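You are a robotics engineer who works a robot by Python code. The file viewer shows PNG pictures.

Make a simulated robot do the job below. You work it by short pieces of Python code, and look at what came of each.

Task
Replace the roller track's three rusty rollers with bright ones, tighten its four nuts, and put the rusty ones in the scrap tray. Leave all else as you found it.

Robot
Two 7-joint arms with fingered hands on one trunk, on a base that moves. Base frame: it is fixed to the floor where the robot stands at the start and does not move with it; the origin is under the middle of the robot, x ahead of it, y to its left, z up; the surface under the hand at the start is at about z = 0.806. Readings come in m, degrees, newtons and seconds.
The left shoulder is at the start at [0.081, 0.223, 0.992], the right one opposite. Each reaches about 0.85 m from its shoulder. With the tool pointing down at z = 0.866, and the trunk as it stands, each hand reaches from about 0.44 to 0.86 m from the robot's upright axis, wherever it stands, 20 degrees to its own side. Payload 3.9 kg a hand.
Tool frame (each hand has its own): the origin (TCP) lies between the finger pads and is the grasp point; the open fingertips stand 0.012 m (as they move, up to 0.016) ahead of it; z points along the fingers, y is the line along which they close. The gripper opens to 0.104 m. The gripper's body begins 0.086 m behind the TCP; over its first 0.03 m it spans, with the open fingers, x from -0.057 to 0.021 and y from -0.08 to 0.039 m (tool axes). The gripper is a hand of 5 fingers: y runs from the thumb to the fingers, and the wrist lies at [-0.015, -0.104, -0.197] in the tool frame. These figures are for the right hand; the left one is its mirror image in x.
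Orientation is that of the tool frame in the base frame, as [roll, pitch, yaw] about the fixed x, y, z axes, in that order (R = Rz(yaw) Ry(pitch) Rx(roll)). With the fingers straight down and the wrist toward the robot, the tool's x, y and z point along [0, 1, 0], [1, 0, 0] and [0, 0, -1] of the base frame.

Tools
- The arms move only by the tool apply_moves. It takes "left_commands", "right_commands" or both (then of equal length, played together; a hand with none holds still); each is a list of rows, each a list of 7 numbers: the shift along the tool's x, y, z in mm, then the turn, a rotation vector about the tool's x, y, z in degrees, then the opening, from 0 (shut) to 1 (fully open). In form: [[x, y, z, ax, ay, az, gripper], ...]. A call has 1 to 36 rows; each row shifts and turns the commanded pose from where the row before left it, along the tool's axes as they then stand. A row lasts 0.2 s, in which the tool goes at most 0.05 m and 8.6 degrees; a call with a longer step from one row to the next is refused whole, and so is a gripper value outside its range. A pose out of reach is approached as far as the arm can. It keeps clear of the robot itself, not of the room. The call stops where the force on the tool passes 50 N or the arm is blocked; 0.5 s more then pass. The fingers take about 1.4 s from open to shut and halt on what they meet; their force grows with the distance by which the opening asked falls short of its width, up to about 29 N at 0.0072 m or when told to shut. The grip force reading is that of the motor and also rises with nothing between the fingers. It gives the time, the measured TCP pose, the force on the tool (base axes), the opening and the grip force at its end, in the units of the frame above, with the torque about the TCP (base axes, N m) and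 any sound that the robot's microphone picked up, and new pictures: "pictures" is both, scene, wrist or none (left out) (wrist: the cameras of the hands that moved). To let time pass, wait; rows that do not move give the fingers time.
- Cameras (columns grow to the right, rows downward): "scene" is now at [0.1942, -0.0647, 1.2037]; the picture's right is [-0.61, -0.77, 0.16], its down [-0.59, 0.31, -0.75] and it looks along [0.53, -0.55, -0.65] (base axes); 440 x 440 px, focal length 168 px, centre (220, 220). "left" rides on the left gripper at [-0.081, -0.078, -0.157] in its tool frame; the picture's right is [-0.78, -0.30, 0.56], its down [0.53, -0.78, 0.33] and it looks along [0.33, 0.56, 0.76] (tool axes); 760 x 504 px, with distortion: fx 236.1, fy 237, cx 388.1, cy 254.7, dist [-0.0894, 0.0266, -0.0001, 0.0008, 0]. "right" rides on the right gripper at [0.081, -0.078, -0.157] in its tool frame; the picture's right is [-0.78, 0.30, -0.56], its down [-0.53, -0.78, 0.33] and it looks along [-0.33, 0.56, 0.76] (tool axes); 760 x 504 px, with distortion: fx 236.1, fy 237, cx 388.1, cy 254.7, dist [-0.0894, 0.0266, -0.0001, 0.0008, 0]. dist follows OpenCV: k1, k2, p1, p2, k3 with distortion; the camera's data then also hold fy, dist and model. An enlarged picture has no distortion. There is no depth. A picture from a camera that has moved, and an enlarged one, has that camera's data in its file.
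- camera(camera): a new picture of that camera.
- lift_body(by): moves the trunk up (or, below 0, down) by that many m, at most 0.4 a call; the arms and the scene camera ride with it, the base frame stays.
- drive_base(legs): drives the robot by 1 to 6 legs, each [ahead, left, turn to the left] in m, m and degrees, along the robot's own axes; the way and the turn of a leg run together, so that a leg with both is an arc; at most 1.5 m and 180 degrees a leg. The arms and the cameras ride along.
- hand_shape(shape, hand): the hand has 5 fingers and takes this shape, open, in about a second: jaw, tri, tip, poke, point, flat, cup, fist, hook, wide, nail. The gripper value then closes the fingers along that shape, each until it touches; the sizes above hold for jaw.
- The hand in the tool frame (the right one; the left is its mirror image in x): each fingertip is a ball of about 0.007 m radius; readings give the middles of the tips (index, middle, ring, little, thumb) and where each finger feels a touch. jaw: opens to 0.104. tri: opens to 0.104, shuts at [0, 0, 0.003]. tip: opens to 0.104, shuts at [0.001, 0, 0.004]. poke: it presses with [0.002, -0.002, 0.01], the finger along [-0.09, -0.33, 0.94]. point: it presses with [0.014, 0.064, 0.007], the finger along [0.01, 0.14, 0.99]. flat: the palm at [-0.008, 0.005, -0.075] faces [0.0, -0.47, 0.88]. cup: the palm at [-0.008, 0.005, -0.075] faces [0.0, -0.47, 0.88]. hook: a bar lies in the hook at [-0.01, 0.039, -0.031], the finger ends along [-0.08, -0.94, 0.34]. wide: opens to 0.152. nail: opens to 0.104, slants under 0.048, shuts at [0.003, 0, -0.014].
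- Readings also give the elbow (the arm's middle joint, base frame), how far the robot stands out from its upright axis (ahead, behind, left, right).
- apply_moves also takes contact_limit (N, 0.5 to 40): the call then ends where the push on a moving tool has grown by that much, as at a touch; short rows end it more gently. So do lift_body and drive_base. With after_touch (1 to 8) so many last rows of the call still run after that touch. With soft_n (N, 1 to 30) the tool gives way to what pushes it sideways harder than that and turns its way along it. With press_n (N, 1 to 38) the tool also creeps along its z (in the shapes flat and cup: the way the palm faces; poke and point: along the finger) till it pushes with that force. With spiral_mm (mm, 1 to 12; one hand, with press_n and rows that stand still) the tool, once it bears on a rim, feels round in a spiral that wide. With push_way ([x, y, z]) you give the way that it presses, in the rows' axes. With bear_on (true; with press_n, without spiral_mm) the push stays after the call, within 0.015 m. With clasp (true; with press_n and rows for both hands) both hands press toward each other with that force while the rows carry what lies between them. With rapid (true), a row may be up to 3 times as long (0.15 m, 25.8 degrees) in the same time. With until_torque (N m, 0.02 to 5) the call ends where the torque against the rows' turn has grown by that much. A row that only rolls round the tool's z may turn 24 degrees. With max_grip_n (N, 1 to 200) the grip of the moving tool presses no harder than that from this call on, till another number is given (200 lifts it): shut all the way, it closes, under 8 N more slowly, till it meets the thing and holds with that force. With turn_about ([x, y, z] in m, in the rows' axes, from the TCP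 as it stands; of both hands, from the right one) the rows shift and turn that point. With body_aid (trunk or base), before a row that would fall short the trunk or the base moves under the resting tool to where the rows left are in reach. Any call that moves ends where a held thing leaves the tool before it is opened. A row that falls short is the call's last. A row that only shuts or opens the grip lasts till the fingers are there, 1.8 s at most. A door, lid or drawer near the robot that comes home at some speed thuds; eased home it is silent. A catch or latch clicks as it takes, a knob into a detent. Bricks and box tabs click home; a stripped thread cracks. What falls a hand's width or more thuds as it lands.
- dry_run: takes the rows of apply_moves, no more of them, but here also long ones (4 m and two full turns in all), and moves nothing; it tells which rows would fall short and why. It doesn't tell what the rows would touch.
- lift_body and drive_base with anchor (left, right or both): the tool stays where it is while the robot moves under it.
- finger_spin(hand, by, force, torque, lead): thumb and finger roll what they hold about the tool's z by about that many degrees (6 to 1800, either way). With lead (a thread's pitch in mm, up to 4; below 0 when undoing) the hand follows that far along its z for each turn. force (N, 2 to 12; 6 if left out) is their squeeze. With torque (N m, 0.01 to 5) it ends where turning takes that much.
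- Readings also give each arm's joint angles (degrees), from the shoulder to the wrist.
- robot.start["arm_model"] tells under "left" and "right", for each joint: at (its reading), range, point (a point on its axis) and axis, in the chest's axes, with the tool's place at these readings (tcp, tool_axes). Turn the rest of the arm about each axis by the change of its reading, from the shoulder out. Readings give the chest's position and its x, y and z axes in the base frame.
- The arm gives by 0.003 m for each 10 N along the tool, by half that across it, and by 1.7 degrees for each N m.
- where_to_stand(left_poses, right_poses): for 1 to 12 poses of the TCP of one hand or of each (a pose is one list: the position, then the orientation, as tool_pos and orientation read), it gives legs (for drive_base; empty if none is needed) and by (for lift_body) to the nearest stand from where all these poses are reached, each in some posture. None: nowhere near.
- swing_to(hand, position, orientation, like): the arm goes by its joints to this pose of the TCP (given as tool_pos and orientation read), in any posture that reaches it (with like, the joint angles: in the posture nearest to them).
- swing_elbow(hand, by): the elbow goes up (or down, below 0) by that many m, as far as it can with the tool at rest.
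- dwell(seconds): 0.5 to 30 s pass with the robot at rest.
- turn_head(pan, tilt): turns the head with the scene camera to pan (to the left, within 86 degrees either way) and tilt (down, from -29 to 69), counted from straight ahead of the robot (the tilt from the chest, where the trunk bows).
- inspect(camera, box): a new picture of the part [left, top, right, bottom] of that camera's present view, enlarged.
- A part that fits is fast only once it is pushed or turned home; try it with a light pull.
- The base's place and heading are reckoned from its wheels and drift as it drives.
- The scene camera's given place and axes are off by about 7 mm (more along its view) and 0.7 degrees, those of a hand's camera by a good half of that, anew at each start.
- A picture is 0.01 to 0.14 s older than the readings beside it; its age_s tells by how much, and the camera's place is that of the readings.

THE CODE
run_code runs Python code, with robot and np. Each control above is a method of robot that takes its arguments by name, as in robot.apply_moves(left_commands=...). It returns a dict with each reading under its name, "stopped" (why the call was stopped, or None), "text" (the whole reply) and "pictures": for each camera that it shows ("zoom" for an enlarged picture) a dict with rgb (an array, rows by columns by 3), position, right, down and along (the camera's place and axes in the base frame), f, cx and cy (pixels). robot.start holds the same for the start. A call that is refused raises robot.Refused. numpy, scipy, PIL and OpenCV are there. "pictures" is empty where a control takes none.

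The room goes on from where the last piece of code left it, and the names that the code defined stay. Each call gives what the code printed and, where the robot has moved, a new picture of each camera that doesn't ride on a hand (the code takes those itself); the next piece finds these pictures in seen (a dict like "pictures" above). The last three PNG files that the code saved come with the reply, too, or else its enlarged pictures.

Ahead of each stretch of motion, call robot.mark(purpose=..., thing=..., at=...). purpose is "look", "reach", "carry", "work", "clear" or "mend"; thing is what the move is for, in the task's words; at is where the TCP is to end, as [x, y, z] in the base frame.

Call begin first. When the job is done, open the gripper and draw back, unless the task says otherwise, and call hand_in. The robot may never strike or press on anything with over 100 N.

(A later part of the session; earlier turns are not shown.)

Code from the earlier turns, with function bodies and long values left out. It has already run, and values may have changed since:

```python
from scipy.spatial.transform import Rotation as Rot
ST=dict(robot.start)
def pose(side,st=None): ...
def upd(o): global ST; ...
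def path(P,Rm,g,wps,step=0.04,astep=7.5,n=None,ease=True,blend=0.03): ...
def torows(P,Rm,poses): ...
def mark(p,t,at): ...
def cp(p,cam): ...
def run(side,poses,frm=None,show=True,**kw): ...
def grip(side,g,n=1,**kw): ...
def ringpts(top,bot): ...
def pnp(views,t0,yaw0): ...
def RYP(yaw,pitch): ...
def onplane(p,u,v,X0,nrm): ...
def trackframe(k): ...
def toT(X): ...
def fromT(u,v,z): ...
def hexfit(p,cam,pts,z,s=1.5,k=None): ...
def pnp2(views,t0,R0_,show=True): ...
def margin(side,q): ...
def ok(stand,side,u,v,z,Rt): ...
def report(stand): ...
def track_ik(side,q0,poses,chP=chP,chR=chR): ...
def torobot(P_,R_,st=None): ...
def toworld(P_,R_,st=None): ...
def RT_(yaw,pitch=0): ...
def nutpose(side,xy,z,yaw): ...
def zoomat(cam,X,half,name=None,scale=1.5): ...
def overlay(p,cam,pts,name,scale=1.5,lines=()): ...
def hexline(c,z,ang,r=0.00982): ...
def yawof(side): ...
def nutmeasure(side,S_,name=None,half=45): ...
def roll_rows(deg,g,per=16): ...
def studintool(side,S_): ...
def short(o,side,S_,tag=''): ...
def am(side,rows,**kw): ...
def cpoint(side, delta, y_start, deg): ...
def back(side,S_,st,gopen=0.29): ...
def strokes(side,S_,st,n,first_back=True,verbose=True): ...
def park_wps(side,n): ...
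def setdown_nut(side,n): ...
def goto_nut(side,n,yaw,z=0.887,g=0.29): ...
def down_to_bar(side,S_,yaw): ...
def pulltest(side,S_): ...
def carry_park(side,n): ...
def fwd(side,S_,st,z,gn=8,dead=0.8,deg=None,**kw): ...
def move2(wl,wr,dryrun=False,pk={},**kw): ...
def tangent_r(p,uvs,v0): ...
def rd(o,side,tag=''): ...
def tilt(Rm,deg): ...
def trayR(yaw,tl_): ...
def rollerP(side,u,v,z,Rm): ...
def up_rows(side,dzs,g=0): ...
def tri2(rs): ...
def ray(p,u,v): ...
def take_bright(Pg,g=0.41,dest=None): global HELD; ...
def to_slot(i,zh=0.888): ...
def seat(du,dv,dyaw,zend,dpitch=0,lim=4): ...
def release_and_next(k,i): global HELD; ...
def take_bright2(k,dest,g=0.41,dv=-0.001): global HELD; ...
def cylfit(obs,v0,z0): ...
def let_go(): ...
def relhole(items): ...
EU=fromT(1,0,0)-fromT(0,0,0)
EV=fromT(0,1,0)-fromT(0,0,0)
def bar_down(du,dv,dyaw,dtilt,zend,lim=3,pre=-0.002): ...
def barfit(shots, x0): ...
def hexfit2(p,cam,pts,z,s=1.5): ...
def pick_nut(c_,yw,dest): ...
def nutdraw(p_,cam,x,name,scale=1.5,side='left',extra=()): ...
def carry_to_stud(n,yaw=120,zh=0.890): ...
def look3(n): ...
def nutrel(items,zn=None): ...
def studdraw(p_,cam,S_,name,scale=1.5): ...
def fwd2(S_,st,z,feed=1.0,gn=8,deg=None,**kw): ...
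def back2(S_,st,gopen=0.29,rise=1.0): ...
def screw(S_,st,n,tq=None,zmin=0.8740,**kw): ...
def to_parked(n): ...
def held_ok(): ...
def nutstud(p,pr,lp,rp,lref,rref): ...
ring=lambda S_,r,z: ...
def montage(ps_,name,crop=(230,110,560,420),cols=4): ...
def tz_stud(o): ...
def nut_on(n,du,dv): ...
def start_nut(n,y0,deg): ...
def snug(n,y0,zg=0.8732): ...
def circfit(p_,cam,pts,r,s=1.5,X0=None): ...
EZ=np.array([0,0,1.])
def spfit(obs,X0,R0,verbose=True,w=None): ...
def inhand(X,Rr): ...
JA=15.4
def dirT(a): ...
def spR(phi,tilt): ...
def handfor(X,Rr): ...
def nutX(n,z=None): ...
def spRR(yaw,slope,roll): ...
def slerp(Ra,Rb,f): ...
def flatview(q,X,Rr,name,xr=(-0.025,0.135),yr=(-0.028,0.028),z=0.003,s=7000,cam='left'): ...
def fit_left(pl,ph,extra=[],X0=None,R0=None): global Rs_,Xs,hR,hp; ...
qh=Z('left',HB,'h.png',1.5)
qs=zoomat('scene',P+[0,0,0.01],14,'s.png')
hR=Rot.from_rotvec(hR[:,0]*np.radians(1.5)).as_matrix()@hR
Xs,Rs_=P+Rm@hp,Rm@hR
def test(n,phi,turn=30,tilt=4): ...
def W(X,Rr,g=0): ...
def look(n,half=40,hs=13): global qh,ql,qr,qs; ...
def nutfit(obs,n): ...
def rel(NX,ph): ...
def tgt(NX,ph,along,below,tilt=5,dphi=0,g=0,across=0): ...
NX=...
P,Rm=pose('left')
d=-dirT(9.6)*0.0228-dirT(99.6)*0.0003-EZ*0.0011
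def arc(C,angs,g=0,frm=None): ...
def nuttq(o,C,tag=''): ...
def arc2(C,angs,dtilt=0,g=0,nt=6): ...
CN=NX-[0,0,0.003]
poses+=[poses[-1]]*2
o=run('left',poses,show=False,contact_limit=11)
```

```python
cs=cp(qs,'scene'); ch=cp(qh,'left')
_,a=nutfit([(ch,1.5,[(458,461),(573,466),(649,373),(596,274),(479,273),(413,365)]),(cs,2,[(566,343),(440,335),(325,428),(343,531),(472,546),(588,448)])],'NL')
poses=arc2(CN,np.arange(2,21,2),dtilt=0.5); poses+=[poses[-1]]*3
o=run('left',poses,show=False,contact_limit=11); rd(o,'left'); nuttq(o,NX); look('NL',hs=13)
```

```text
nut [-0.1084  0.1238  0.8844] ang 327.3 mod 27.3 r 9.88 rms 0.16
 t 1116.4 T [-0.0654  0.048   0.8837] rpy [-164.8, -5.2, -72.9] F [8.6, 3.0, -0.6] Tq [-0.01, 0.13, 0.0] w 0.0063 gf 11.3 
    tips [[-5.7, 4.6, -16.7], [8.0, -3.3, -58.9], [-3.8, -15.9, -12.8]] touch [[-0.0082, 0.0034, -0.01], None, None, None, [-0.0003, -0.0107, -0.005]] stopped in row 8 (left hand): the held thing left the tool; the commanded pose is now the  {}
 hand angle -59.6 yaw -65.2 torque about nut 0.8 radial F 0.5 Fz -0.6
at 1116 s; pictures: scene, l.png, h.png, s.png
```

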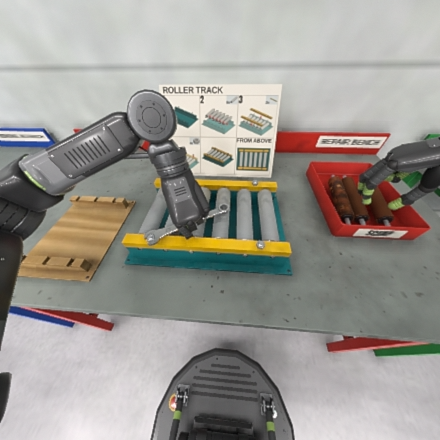

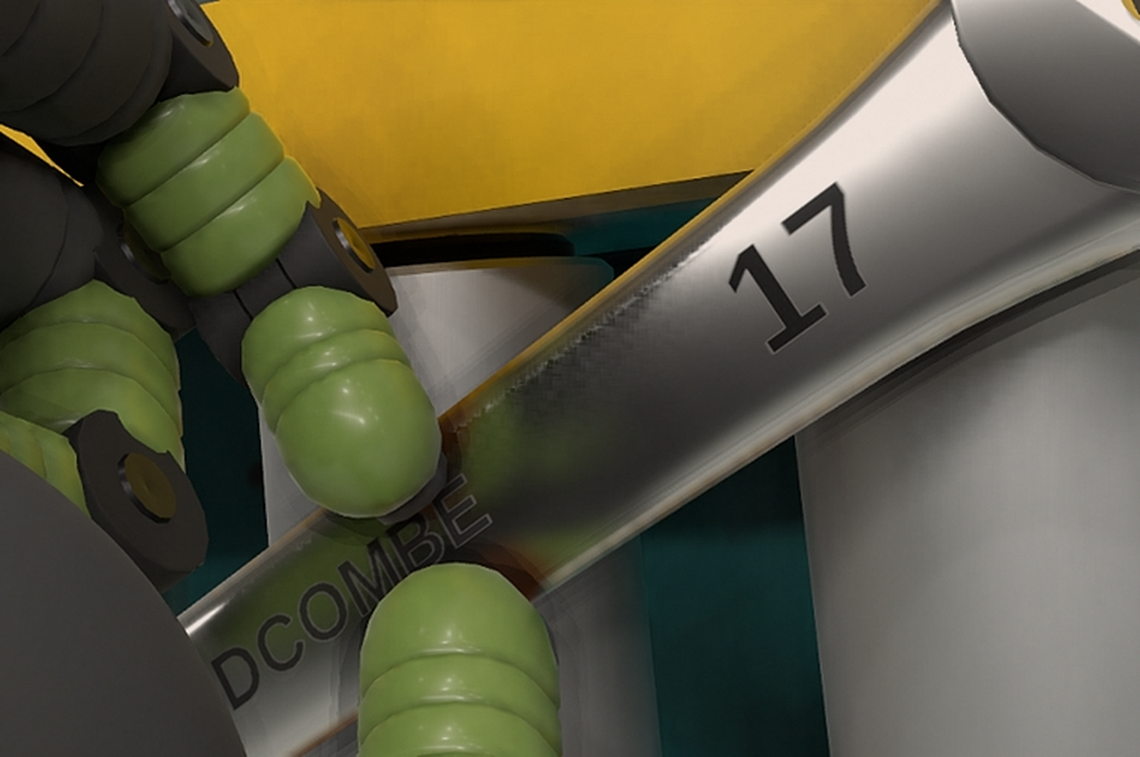

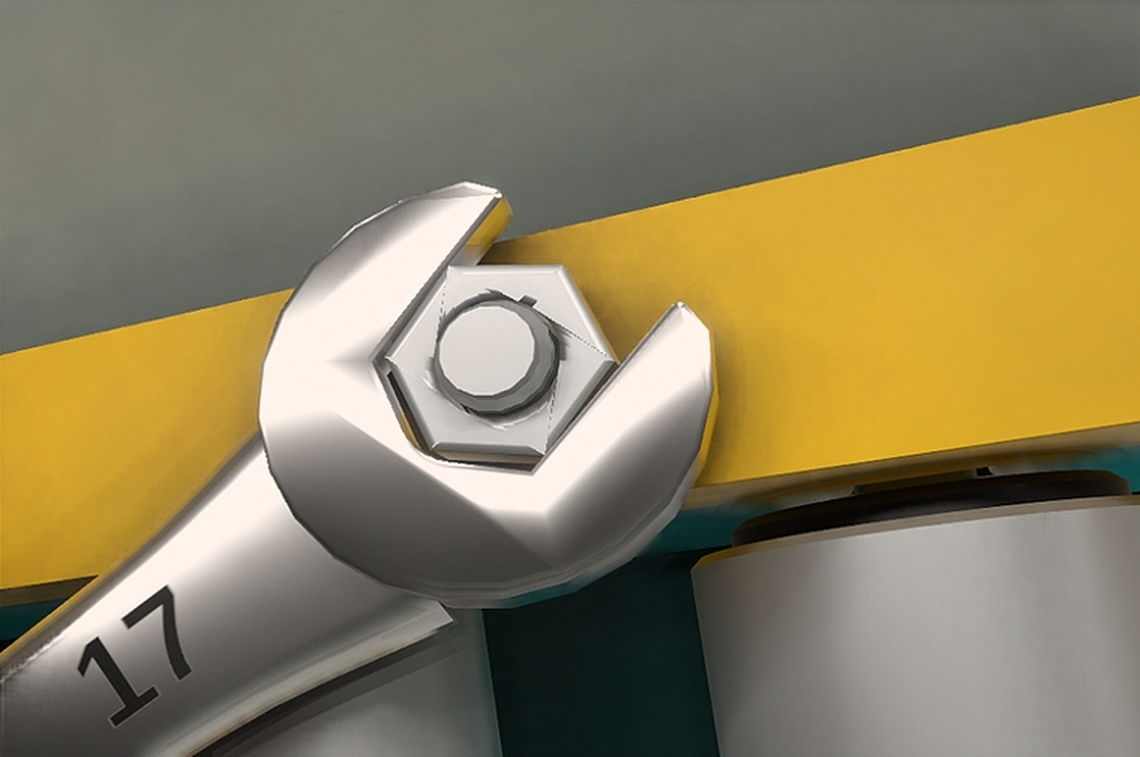

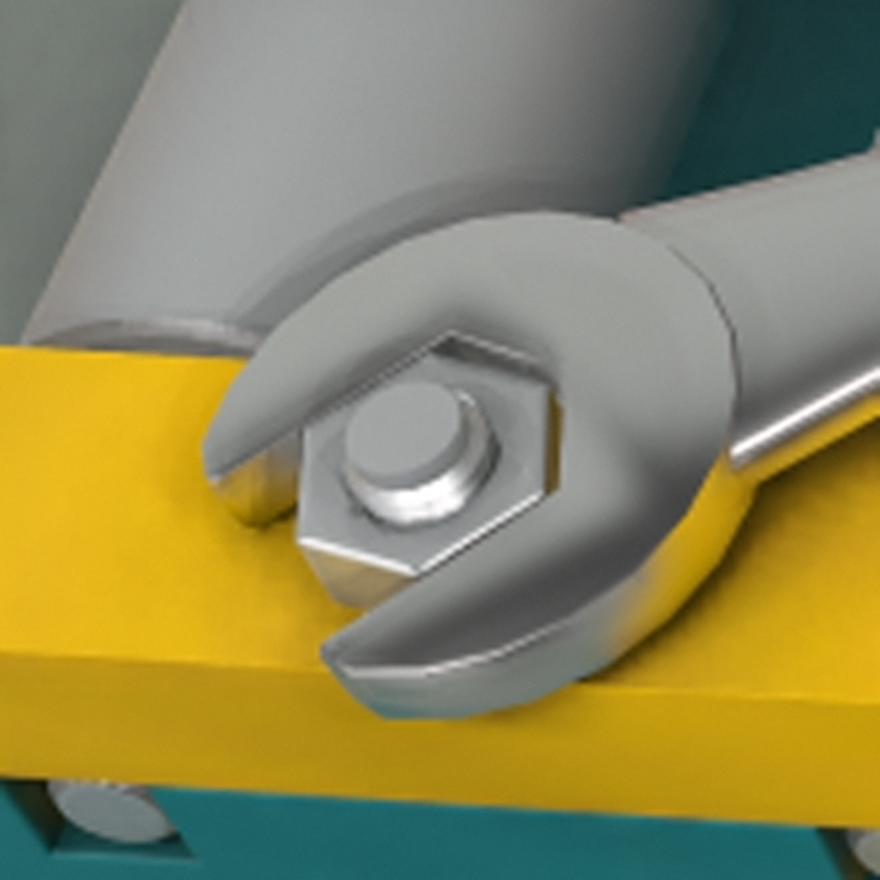

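```python
cs=cp(qs,'scene'); ch=cp(qh,'left')
fit_left({'O':(318,606),'Ebot':(493,522),'1top':(750,246),'7cor':(839,182),'7bot':(858,291)},{'7cor':(169,585),'tipA':(502,195),'inA':(372,363),'inB':(533,473),'tipB':(679,301)},
  [(cs,2,'tipA',(322,651)),(cs,2,'inA',(558,489)),(cs,2,'inB',(451,331)),(cs,2,'tipB',(214,480))])
NX2,a=nutfit([(ch,1.5,[(430,447),(545,452),(616,362),(563,265),(447,265),(385,358)]),(cs,2,[(551,388),(435,352),(305,428),(300,541),(415,575),(547,490)])],'NL')
rel(NX2,a)
print(ST['left_joint angles'],ST.get("left joints allow a turn about the tool's z of"))
P,Rm=pose('left'); qr=zoomat('right',P+[0,0,0.008],22,'r.png'); qs=zoomat('scene',P+[0,0,0.008],16,'s.png')
```

```text
res mm [ 0.16  0.38 -0.39 -0.1   0.17 -0.17  0.32 -0.45  0.41 -0.45  0.34 -0.46  0.34 -0.58  0.35 -0.68  0.35 -0.86  0.56 -0.33  1.04 -0.58  0.98 -0.77
  0.69 -0.37  0.83 -0.6 ]
JC [-0.1078  0.1213  0.8828] in hand [-84.0569   5.6381  -8.5685] roll 12.4 axis [ 0.998 -0.066  0.019] shank mid at grip [-0.1717 -2.3714 -6.4289]
nut [-0.1089  0.1223  0.8859] ang 316.9 mod 16.9 r 9.77 rms 0.6
jaw ang 314.3 tilt 5.6 roll 1.0 | JC from nut: along 1.6 across 0.1 below nut top 3.0
[106.6, 34.3, -73.0, 99.9, 117.0, -100.9, -84.1] [110.0, -220.0]
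at 1116 s; pictures: r.png, s.png
```

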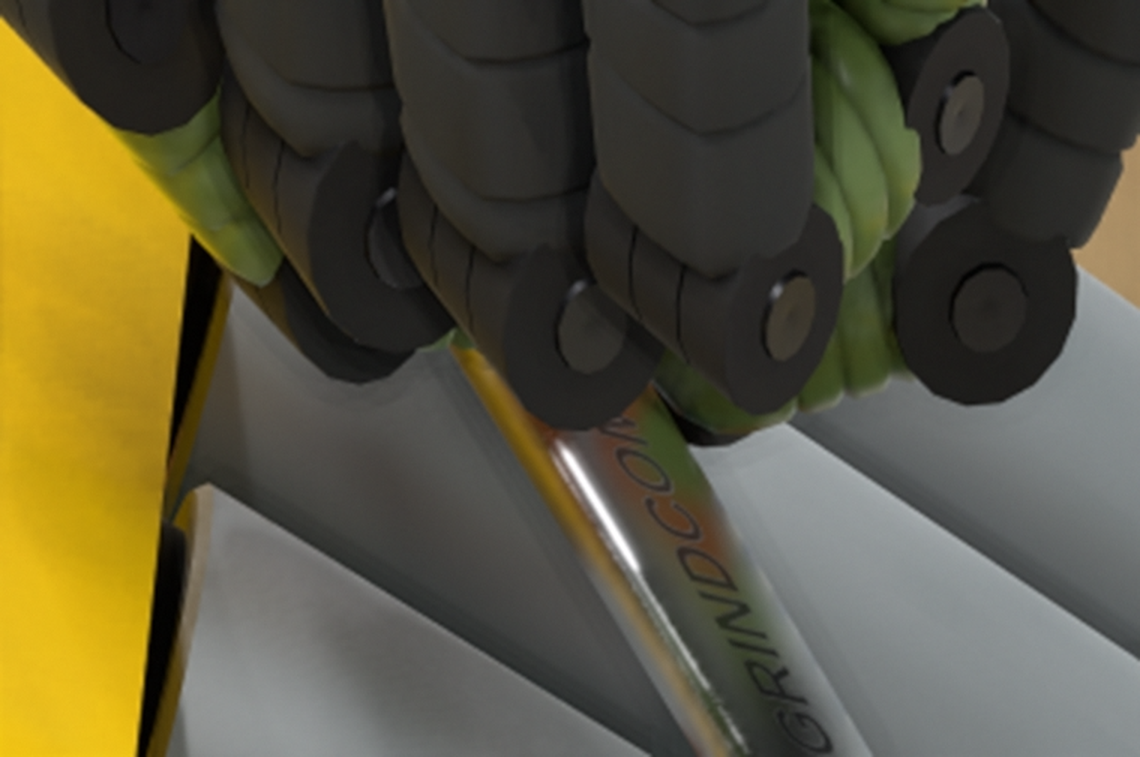

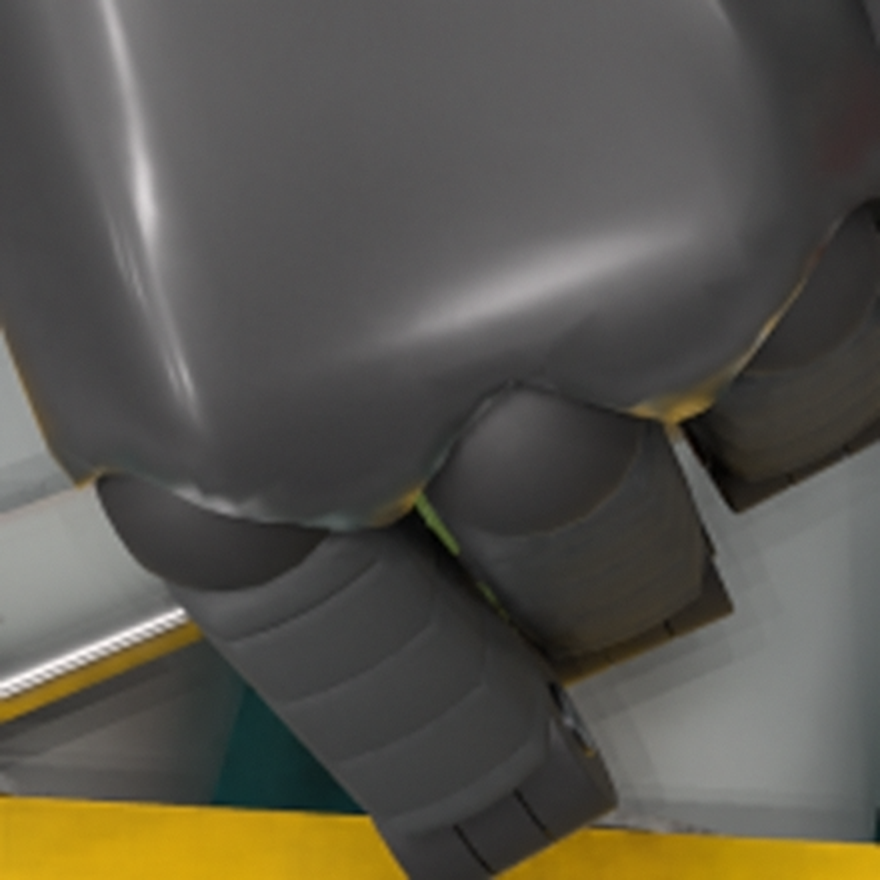

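```python
def arc3(C,angs,yawf=1.0,dz=0,g=0,nt=4):
    """position goes round C by angs; the hand itself turns by yawf of that"""
    P,Rm=pose('left'); out=[]
    for i,a in enumerate(angs):
        Q=Rot.from_euler('z',-a,degrees=True).as_matrix(); Qy=Rot.from_euler('z',-a*yawf,degrees=True).as_matrix()
        out.append((C+Q@(P-C)+[0,0,dz*min(1,(i+1)/nt)],Qy@Rm,g))
    return out
CN=(NX+NX2)/2-[0,0,0.003]
poses=arc3(CN,np.arange(2,23,2),yawf=0.8,g=0.16); poses+=[poses[-1]]*3
mark('work','nut',poses[-1][0])
o=run('left',poses,show=False,contact_limit=18,max_grip_n=200); rd(o,'left'); nuttq(o,NX); look('NL',hs=13)
```

```text
t 1119.4 T [-0.0931  0.0409  0.882 ] rpy [-164.7, -5.2, -89.9] F [20.01, 6.96, -1.73] Tq [-0.04, 0.2, 0.1] w 0.0191 gf 0.0 
    tips [[-3.5, 16.2, -13.9], [7.5, -3.7, -47.7], [-3.1, -21.7, -11.7]] touch [None, None, None, None, [0.0013, -0.0168, -0.0041]]  {}
 hand angle -78.7 yaw -82.2 torque about nut 1.82 radial F -5.7 Fz -1.73
at 1119 s; pictures: scene, l.png, h.png, s.png
```

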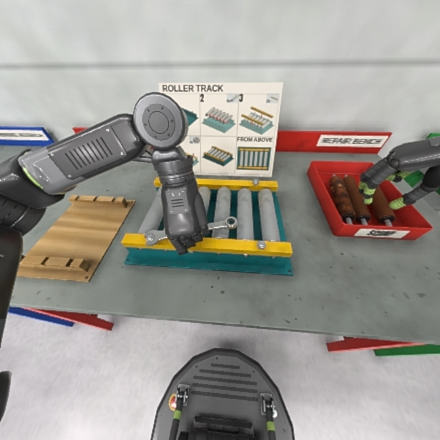

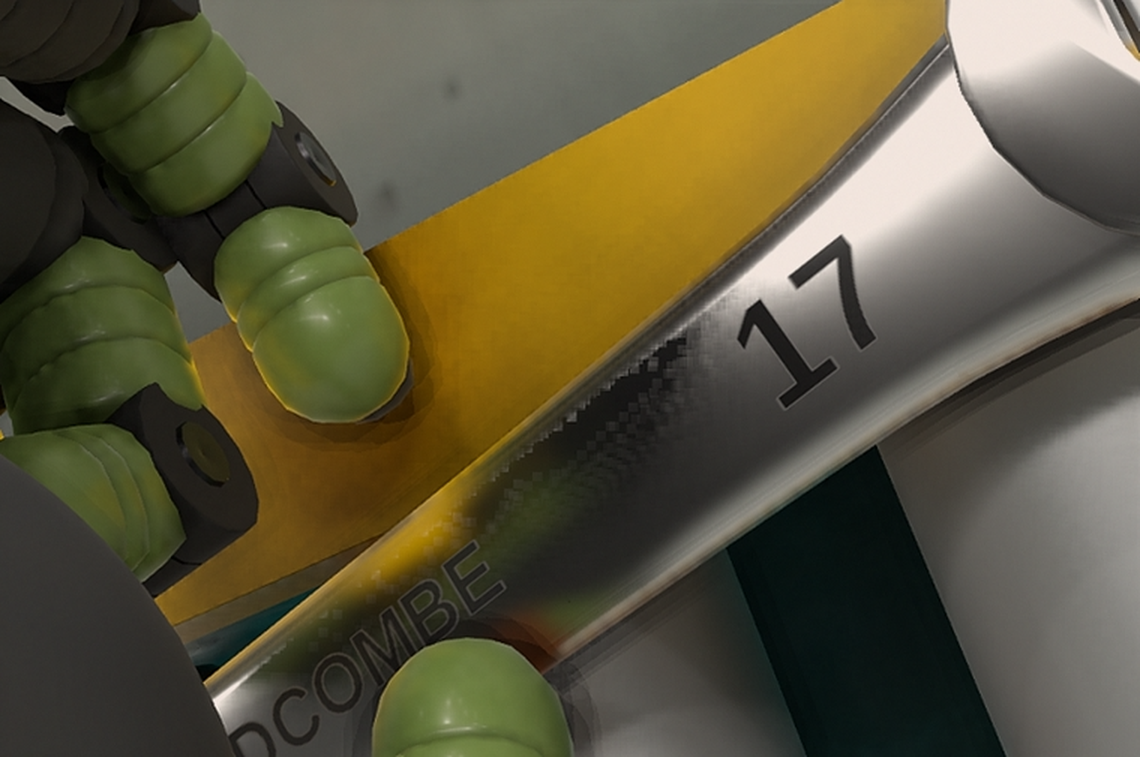

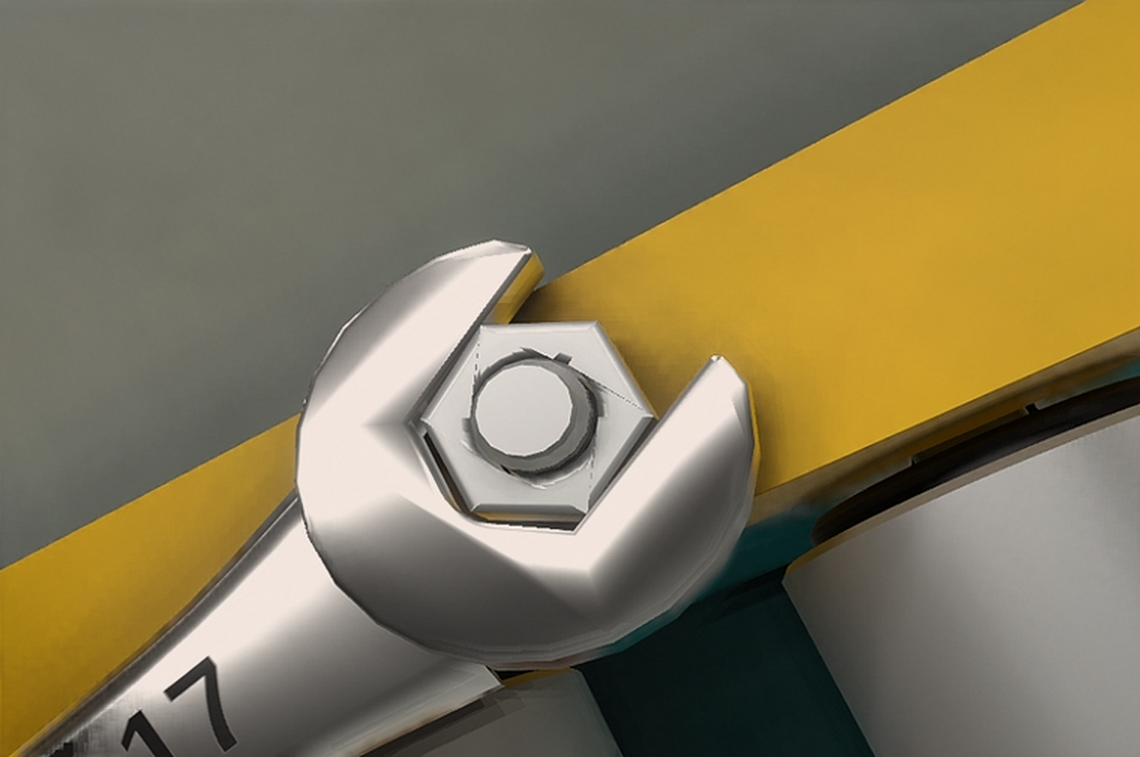

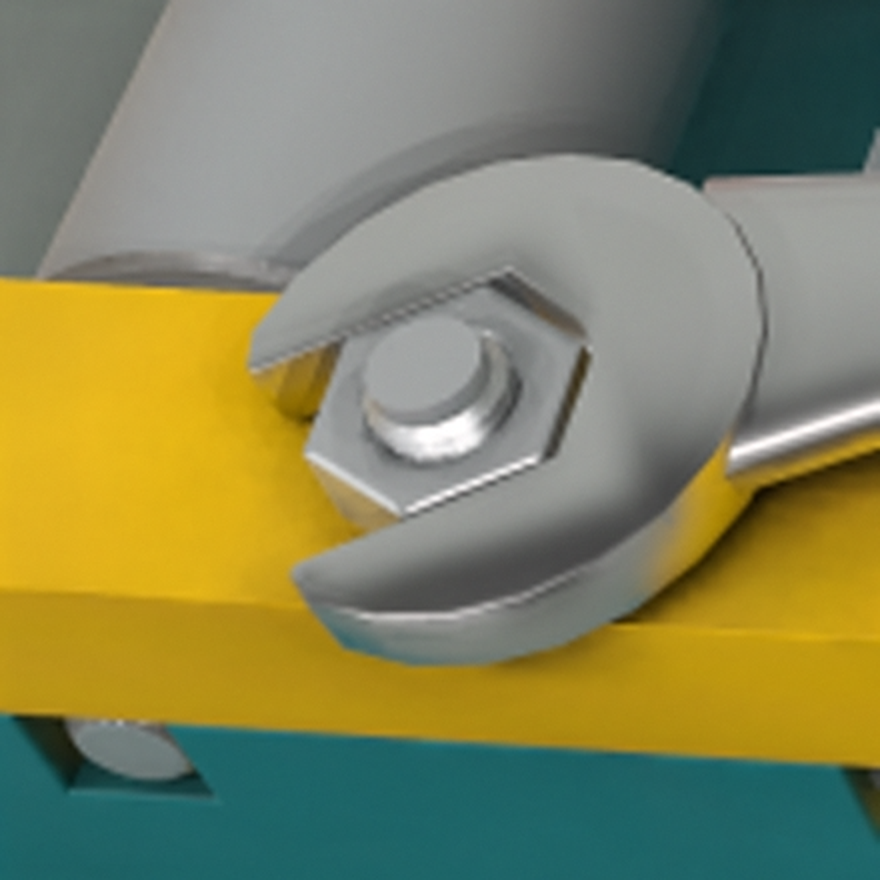

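```python
poses=arc3(CN,np.arange(2,21,2),yawf=0.85,g=0.16); rr=(pose('left')[0]-CN)*[1,1,0]; rr/=np.linalg.norm(rr)
poses=[(p-rr*0.0012*min(1,(i+1)/3),r,g) for i,(p,r,g) in enumerate(poses)]; poses+=[poses[-1]]*3
mark('work','nut',poses[-1][0])
o=run('left',poses,show=False,contact_limit=9); rd(o,'left'); nuttq(o,NX); look('NL',hs=13)
```

```text
t 1122.2 T [-0.1211  0.0393  0.8831] rpy [-164.2, -5.2, -106.6] F [24.39, 3.18, -0.28] Tq [-0.05, 0.16, 0.24] w 0.0377 gf 0.0 
    tips [[-3.5, 16.2, -13.9], [7.5, -3.7, -47.7], [-5.4, -30.9, -8.9]] touch [None, None, None, None, [-0.0015, -0.0277, 0.0]]  {}
 hand angle -97.8 yaw 261.1 torque about nut 2.16 radial F -9.6 Fz -0.28
at 1127 s; pictures: scene, l.png, h.png, s.png
```

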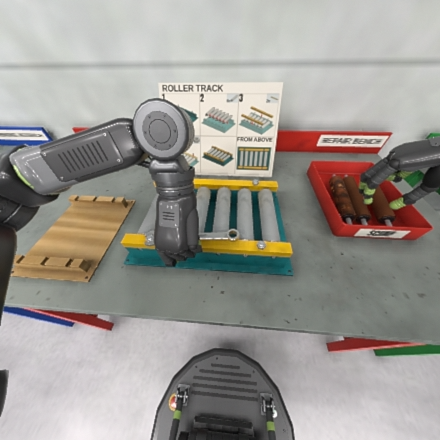

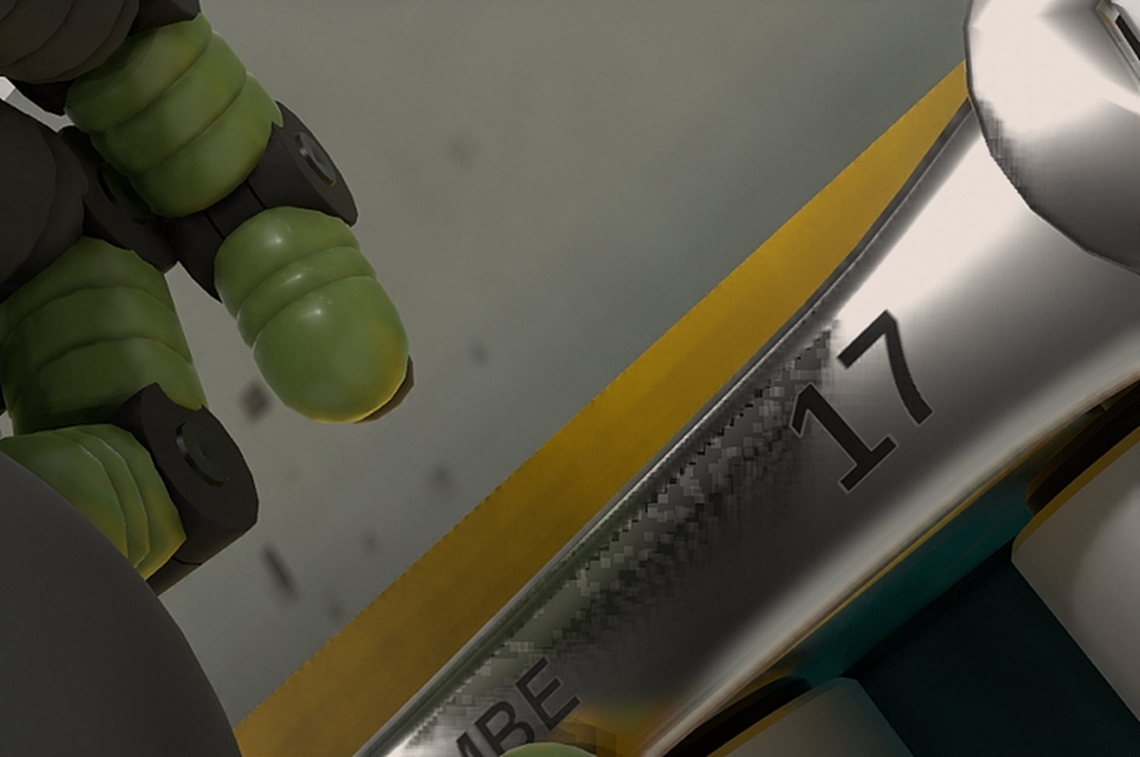

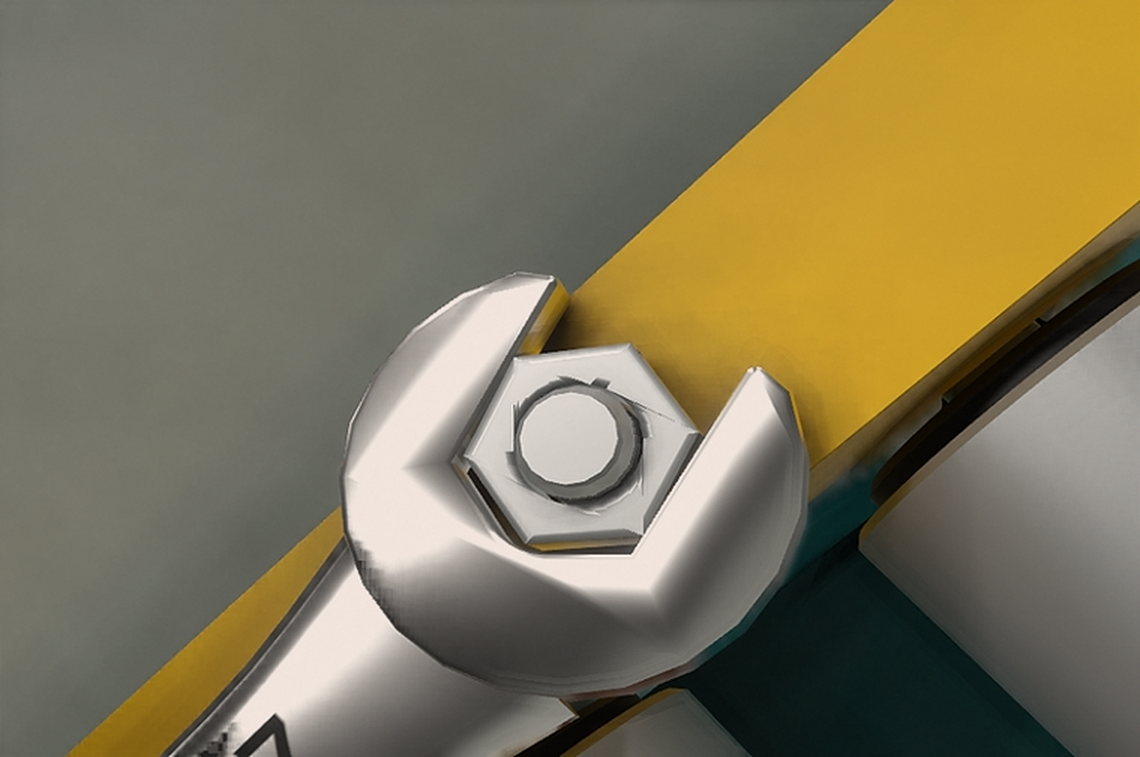

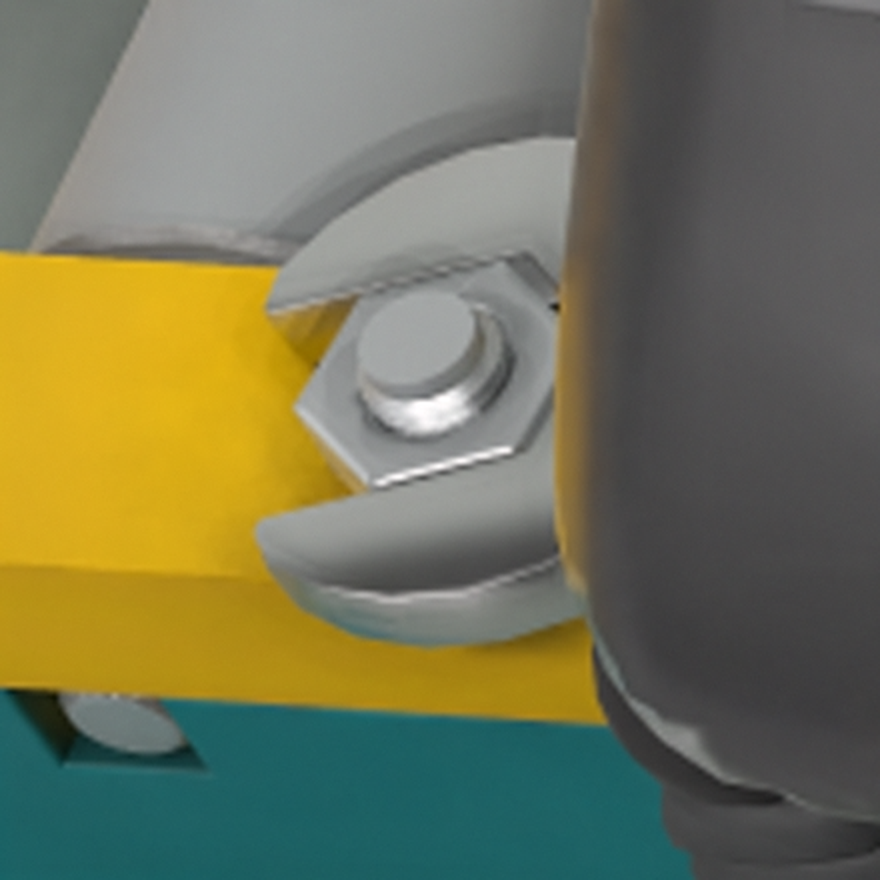

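```python
print([l for l in o['text'].split('\n') if 'sound' in l or 'heard' in l or 'micro' in l])
cs=cp(qs,'scene'); ch=cp(qh,'left')
fit_left({'Etop':(545,657),'Ebot':(580,697),'1top':(808,386),'7cor':(888,310),'7bot':(924,418)},{'7cor':(277,713),'tipA':(556,278),'inA':(451,462),'inB':(632,553),'tipB':(754,367)},
  [(cs,2,'tipA',(257,527)),(cs,2,'inB',(525,251)),(cs,2,'tipB',(269,309))])
NX2,a=nutfit([(ch,1.5,[(522,543),(642,533),(702,434),(630,343),(513,356),(463,457)]),(cs,2,[None,(503,262),(362,292),(296,409),(371,487),(515,452)])],'NL')
rel(NX2,a); print('shank at pinch z',toT(Xs+Rs_@np.array([0.083,0.0025,0])),'ring',toT(Xs+Rs_@np.array([0.187,0.0025,0])))
o=upd(robot.camera(camera='left')); print(ST['left_fingertips'],ST['left_contact_force'],ST['left_tool_pos'])
```

```text
[]
res mm [-0.02 -0.14  0.    0.61  0.07 -0.24  0.27 -0.61  0.49 -0.54  0.15 -0.51 -0.26 -0.54 -0.11 -0.68  0.04 -0.89 -0.06 -0.83  1.4  -0.73  1.11 -0.79
  1.02 -0.34]
JC [-0.1077  0.1212  0.8822] in hand [-82.6996  -2.3715  -6.1824] roll 13.2 axis [ 0.975 -0.211  0.063] shank mid at grip [ -0.5494 -22.6179  -0.2442]
nut [-0.1083  0.1227  0.8848] ang 291.8 mod 51.8 r 9.95 rms 0.72
jaw ang 289.4 tilt 5.0 roll 0.0 | JC from nut: along 1.6 across -0.0 below nut top 2.7
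shank at pinch z [-0.0996  0.0389  0.8893] ring [-0.0926 -0.0645  0.8981]
[[-0.0035, 0.0162, -0.0139], [0.0075, -0.0037, -0.0477], [0.0251, -0.0068, -0.0557], [0.0361, -0.0087, -0.0611], [-0.0054, -0.0309, -0.0089]] [24.3, 3.9, 0.1] [0.3665, -0.5136, 0.8831]
at 1129 s; pictures: none, as the robot has not moved
```

```python
def inh(y,z,roll=13,L=0.085,yaw=1.0,pitch=1.0):
    """in-hand pose: shank middle at tool (0,y,z) mm"""
    Rh=Rot.from_euler('z',yaw,degrees=True).as_matrix()@Rot.from_euler('y',pitch,degrees=True).as_matrix()@Rot.from_euler('x',-roll,degrees=True).as_matrix()@np.diag([1.,-1,-1])
    return np.array([0,y,z])/1000-Rh@np.array([L,0.0025,0]),Rh
def handat(X,Rr,ih):
    Rm=Rr@ih[1].T; return X-Rm@ih[0],Rm
ih=inh(-4.8,-9.5); print(np.degrees(np.arctan2(ih[1][2,1],-ih[1][1,1])),ih[1][:,0],ih[0])
Pt,Rt=handat(Xs,Rs_,ih); P,Rm=pose('left'); print(toT(P),toT(Pt),Rot.from_matrix(Rm.T@Rt).as_rotvec(degrees=True), (Rm.T@(Pt-P))*1000)
```

```text
13.000883292381879 [ 0.9997  0.0174 -0.0175] [-0.085  -0.0038 -0.0086]
[-0.1211  0.0393  0.8831] [-0.1017  0.0359  0.8791] [ -0.3877  -4.6327 -13.186 ] [  0.0074 -17.8394   9.2509]
at 1129 s; pictures: none, as the robot has not moved
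```

```python
mark('work','spanner',Pt)
Pt2=Pt-Rt[:,1]*0.003
poses=path(P,Rm,0.16,[(Pt2,Rt,0.16)],n=8); poses+=[poses[-1]]*3
o=run('left',poses,show=False); rd(o,'left'); nuttq(o,NX); look('NL',hs=13)
```

```text
t 1132.2 T [-0.1032  0.0317  0.8797] rpy [-166.2, -4.5, -93.7] F [6.97, -1.97, -0.5] Tq [0.03, 0.08, 0.01] w 0.0187 gf 0.1 
    tips [[-3.5, 16.2, -13.9], [7.5, -3.7, -47.7], [-1.8, -19.7, -11.8]] touch [None, None, None, None, [0.0023, -0.0137, -0.0062]]  {}
 hand angle -86.0 yaw -86.0 torque about nut 0.66 radial F 1.5 Fz -0.5
at 1132 s; pictures: scene, l.png, h.png, s.png
```

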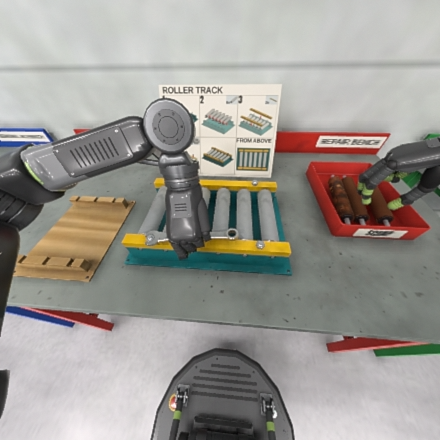

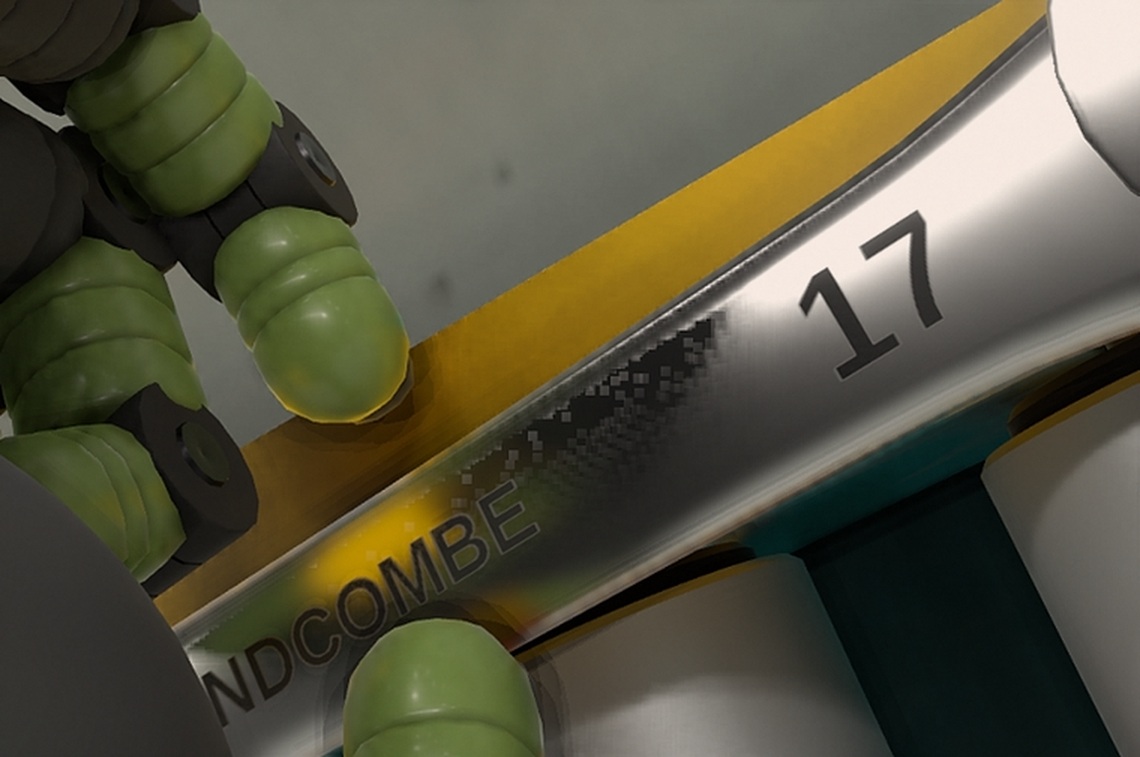

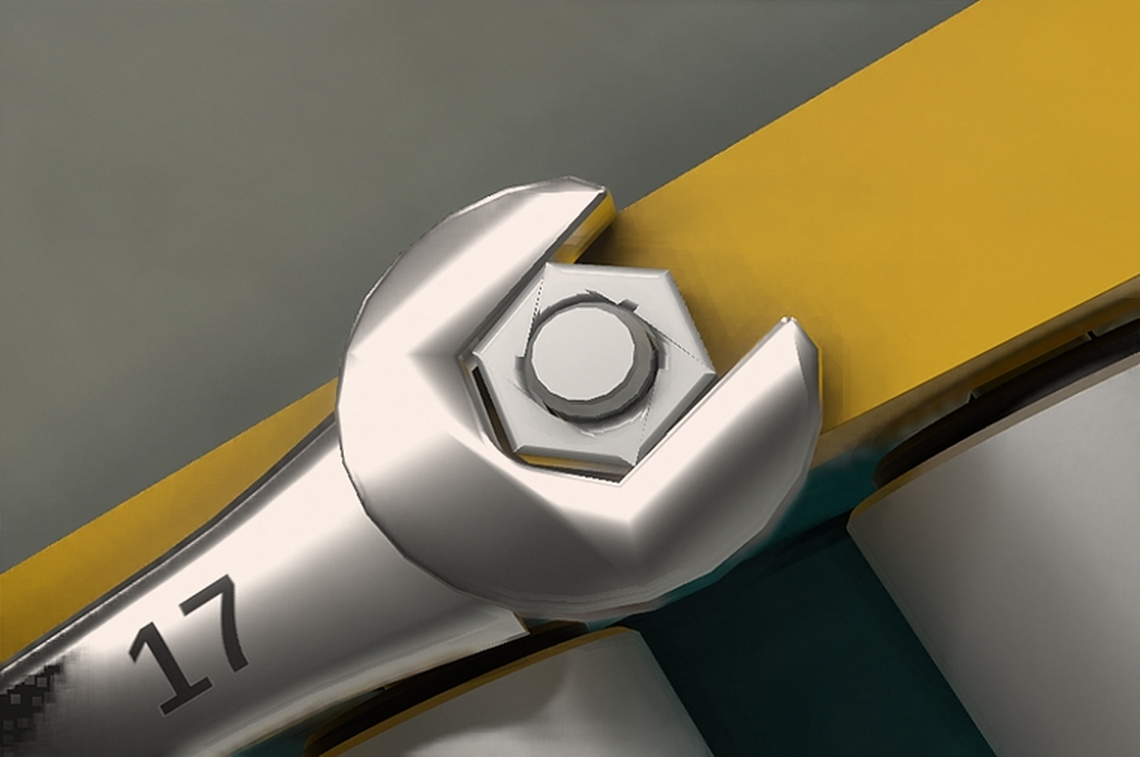

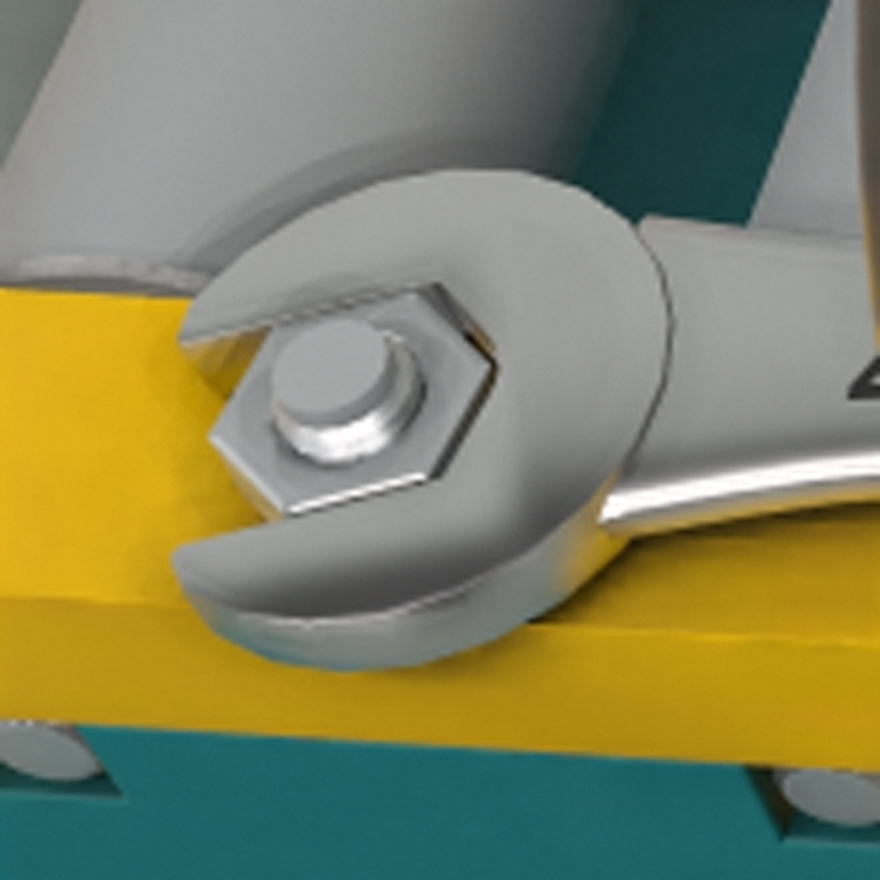

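```python
cs=cp(qs,'scene'); ch=cp(qh,'left'); hp,hR=ih
fit_left({'O':(360,606),'Etop':(513,478),'Ebot':(541,530),'1top':(820,270),'7cor':(920,210),'7bot':(934,324)},{'7cor':(230,574),'tipA':(608,190),'inA':(459,357),'inB':(620,482),'tipB':(786,317)},
  [(cs,2,'tipA',(173,552)),(cs,2,'inA',(440,476)),(cs,2,'inB',(440,282)),(cs,2,'tipB',(181,343))])
NX2,a=nutfit([(ch,1.5,[(514,451),(636,464),(717,374),(669,269),(548,262),(472,353)]),(cs,2,[(491,365),(418,293),(275,324),(210,438),(284,515),(432,480)])],'NL')
rel(NX2,a); print('shank at pinch z',toT(Xs+Rs_@np.array([0.083,0.0025,0])),'ring',toT(Xs+Rs_@np.array([0.187,0.0025,0])))
```

```text
res mm [-0.01  0.42  0.02 -0.01 -0.19  0.08  0.51 -0.51  0.4  -0.81  0.57 -0.79  0.33 -0.79 -0.11 -1.18  0.06 -1.11  0.46 -1.26  0.61 -1.29  1.83 -0.7
  1.75 -1.01  1.35 -0.78  1.59 -0.55]
JC [-0.1079  0.1206  0.8824] in hand [-88.5713  -3.8164  -9.0759] roll 13.4 axis [ 1.    -0.011  0.007] shank mid at grip [-0.0301 -7.1921 -7.8568]
nut [-0.1085  0.1222  0.8851] ang 292.2 mod 52.2 r 9.81 rms 1.02
jaw ang 290.2 tilt 4.2 roll -0.8 | JC from nut: along 1.7 across -0.1 below nut top 2.7
shank at pinch z [-0.0986  0.0383  0.8886] ring [-0.0901 -0.065   0.8963]
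at 1132 s; pictures: none, as the robot has not moved
```

```python
o=am('left',[[-1.5,0,1.0,1.5,0,-0.5,0.16],[-1.5,0,1.0,1.5,0,-0.5,0.16],[0,0,0,0,0,0,0.16],[0,0,0,0,0,0,0]],max_grip_n=10); rd(o,'left'); nuttq(o,NX)
look('NL',hs=13)
```

```text
t 1134.3 T [-0.1056  0.0347  0.8786] rpy [-163.5, -4.3, -92.8] F [0.16, 0.14, 0.09] Tq [-0.01, 0.0, 0.01] w 0.0 gf 8.2 
    tips [[-4.0, 5.7, -13.0], [7.5, -3.7, -47.7], [-1.7, -7.8, -15.4]] touch None  {}
 hand angle -87.5 yaw -85.1 torque about nut 0.02 radial F -0.2 Fz 0.09
at 1134 s; pictures: scene, l.png, h.png, s.png
```

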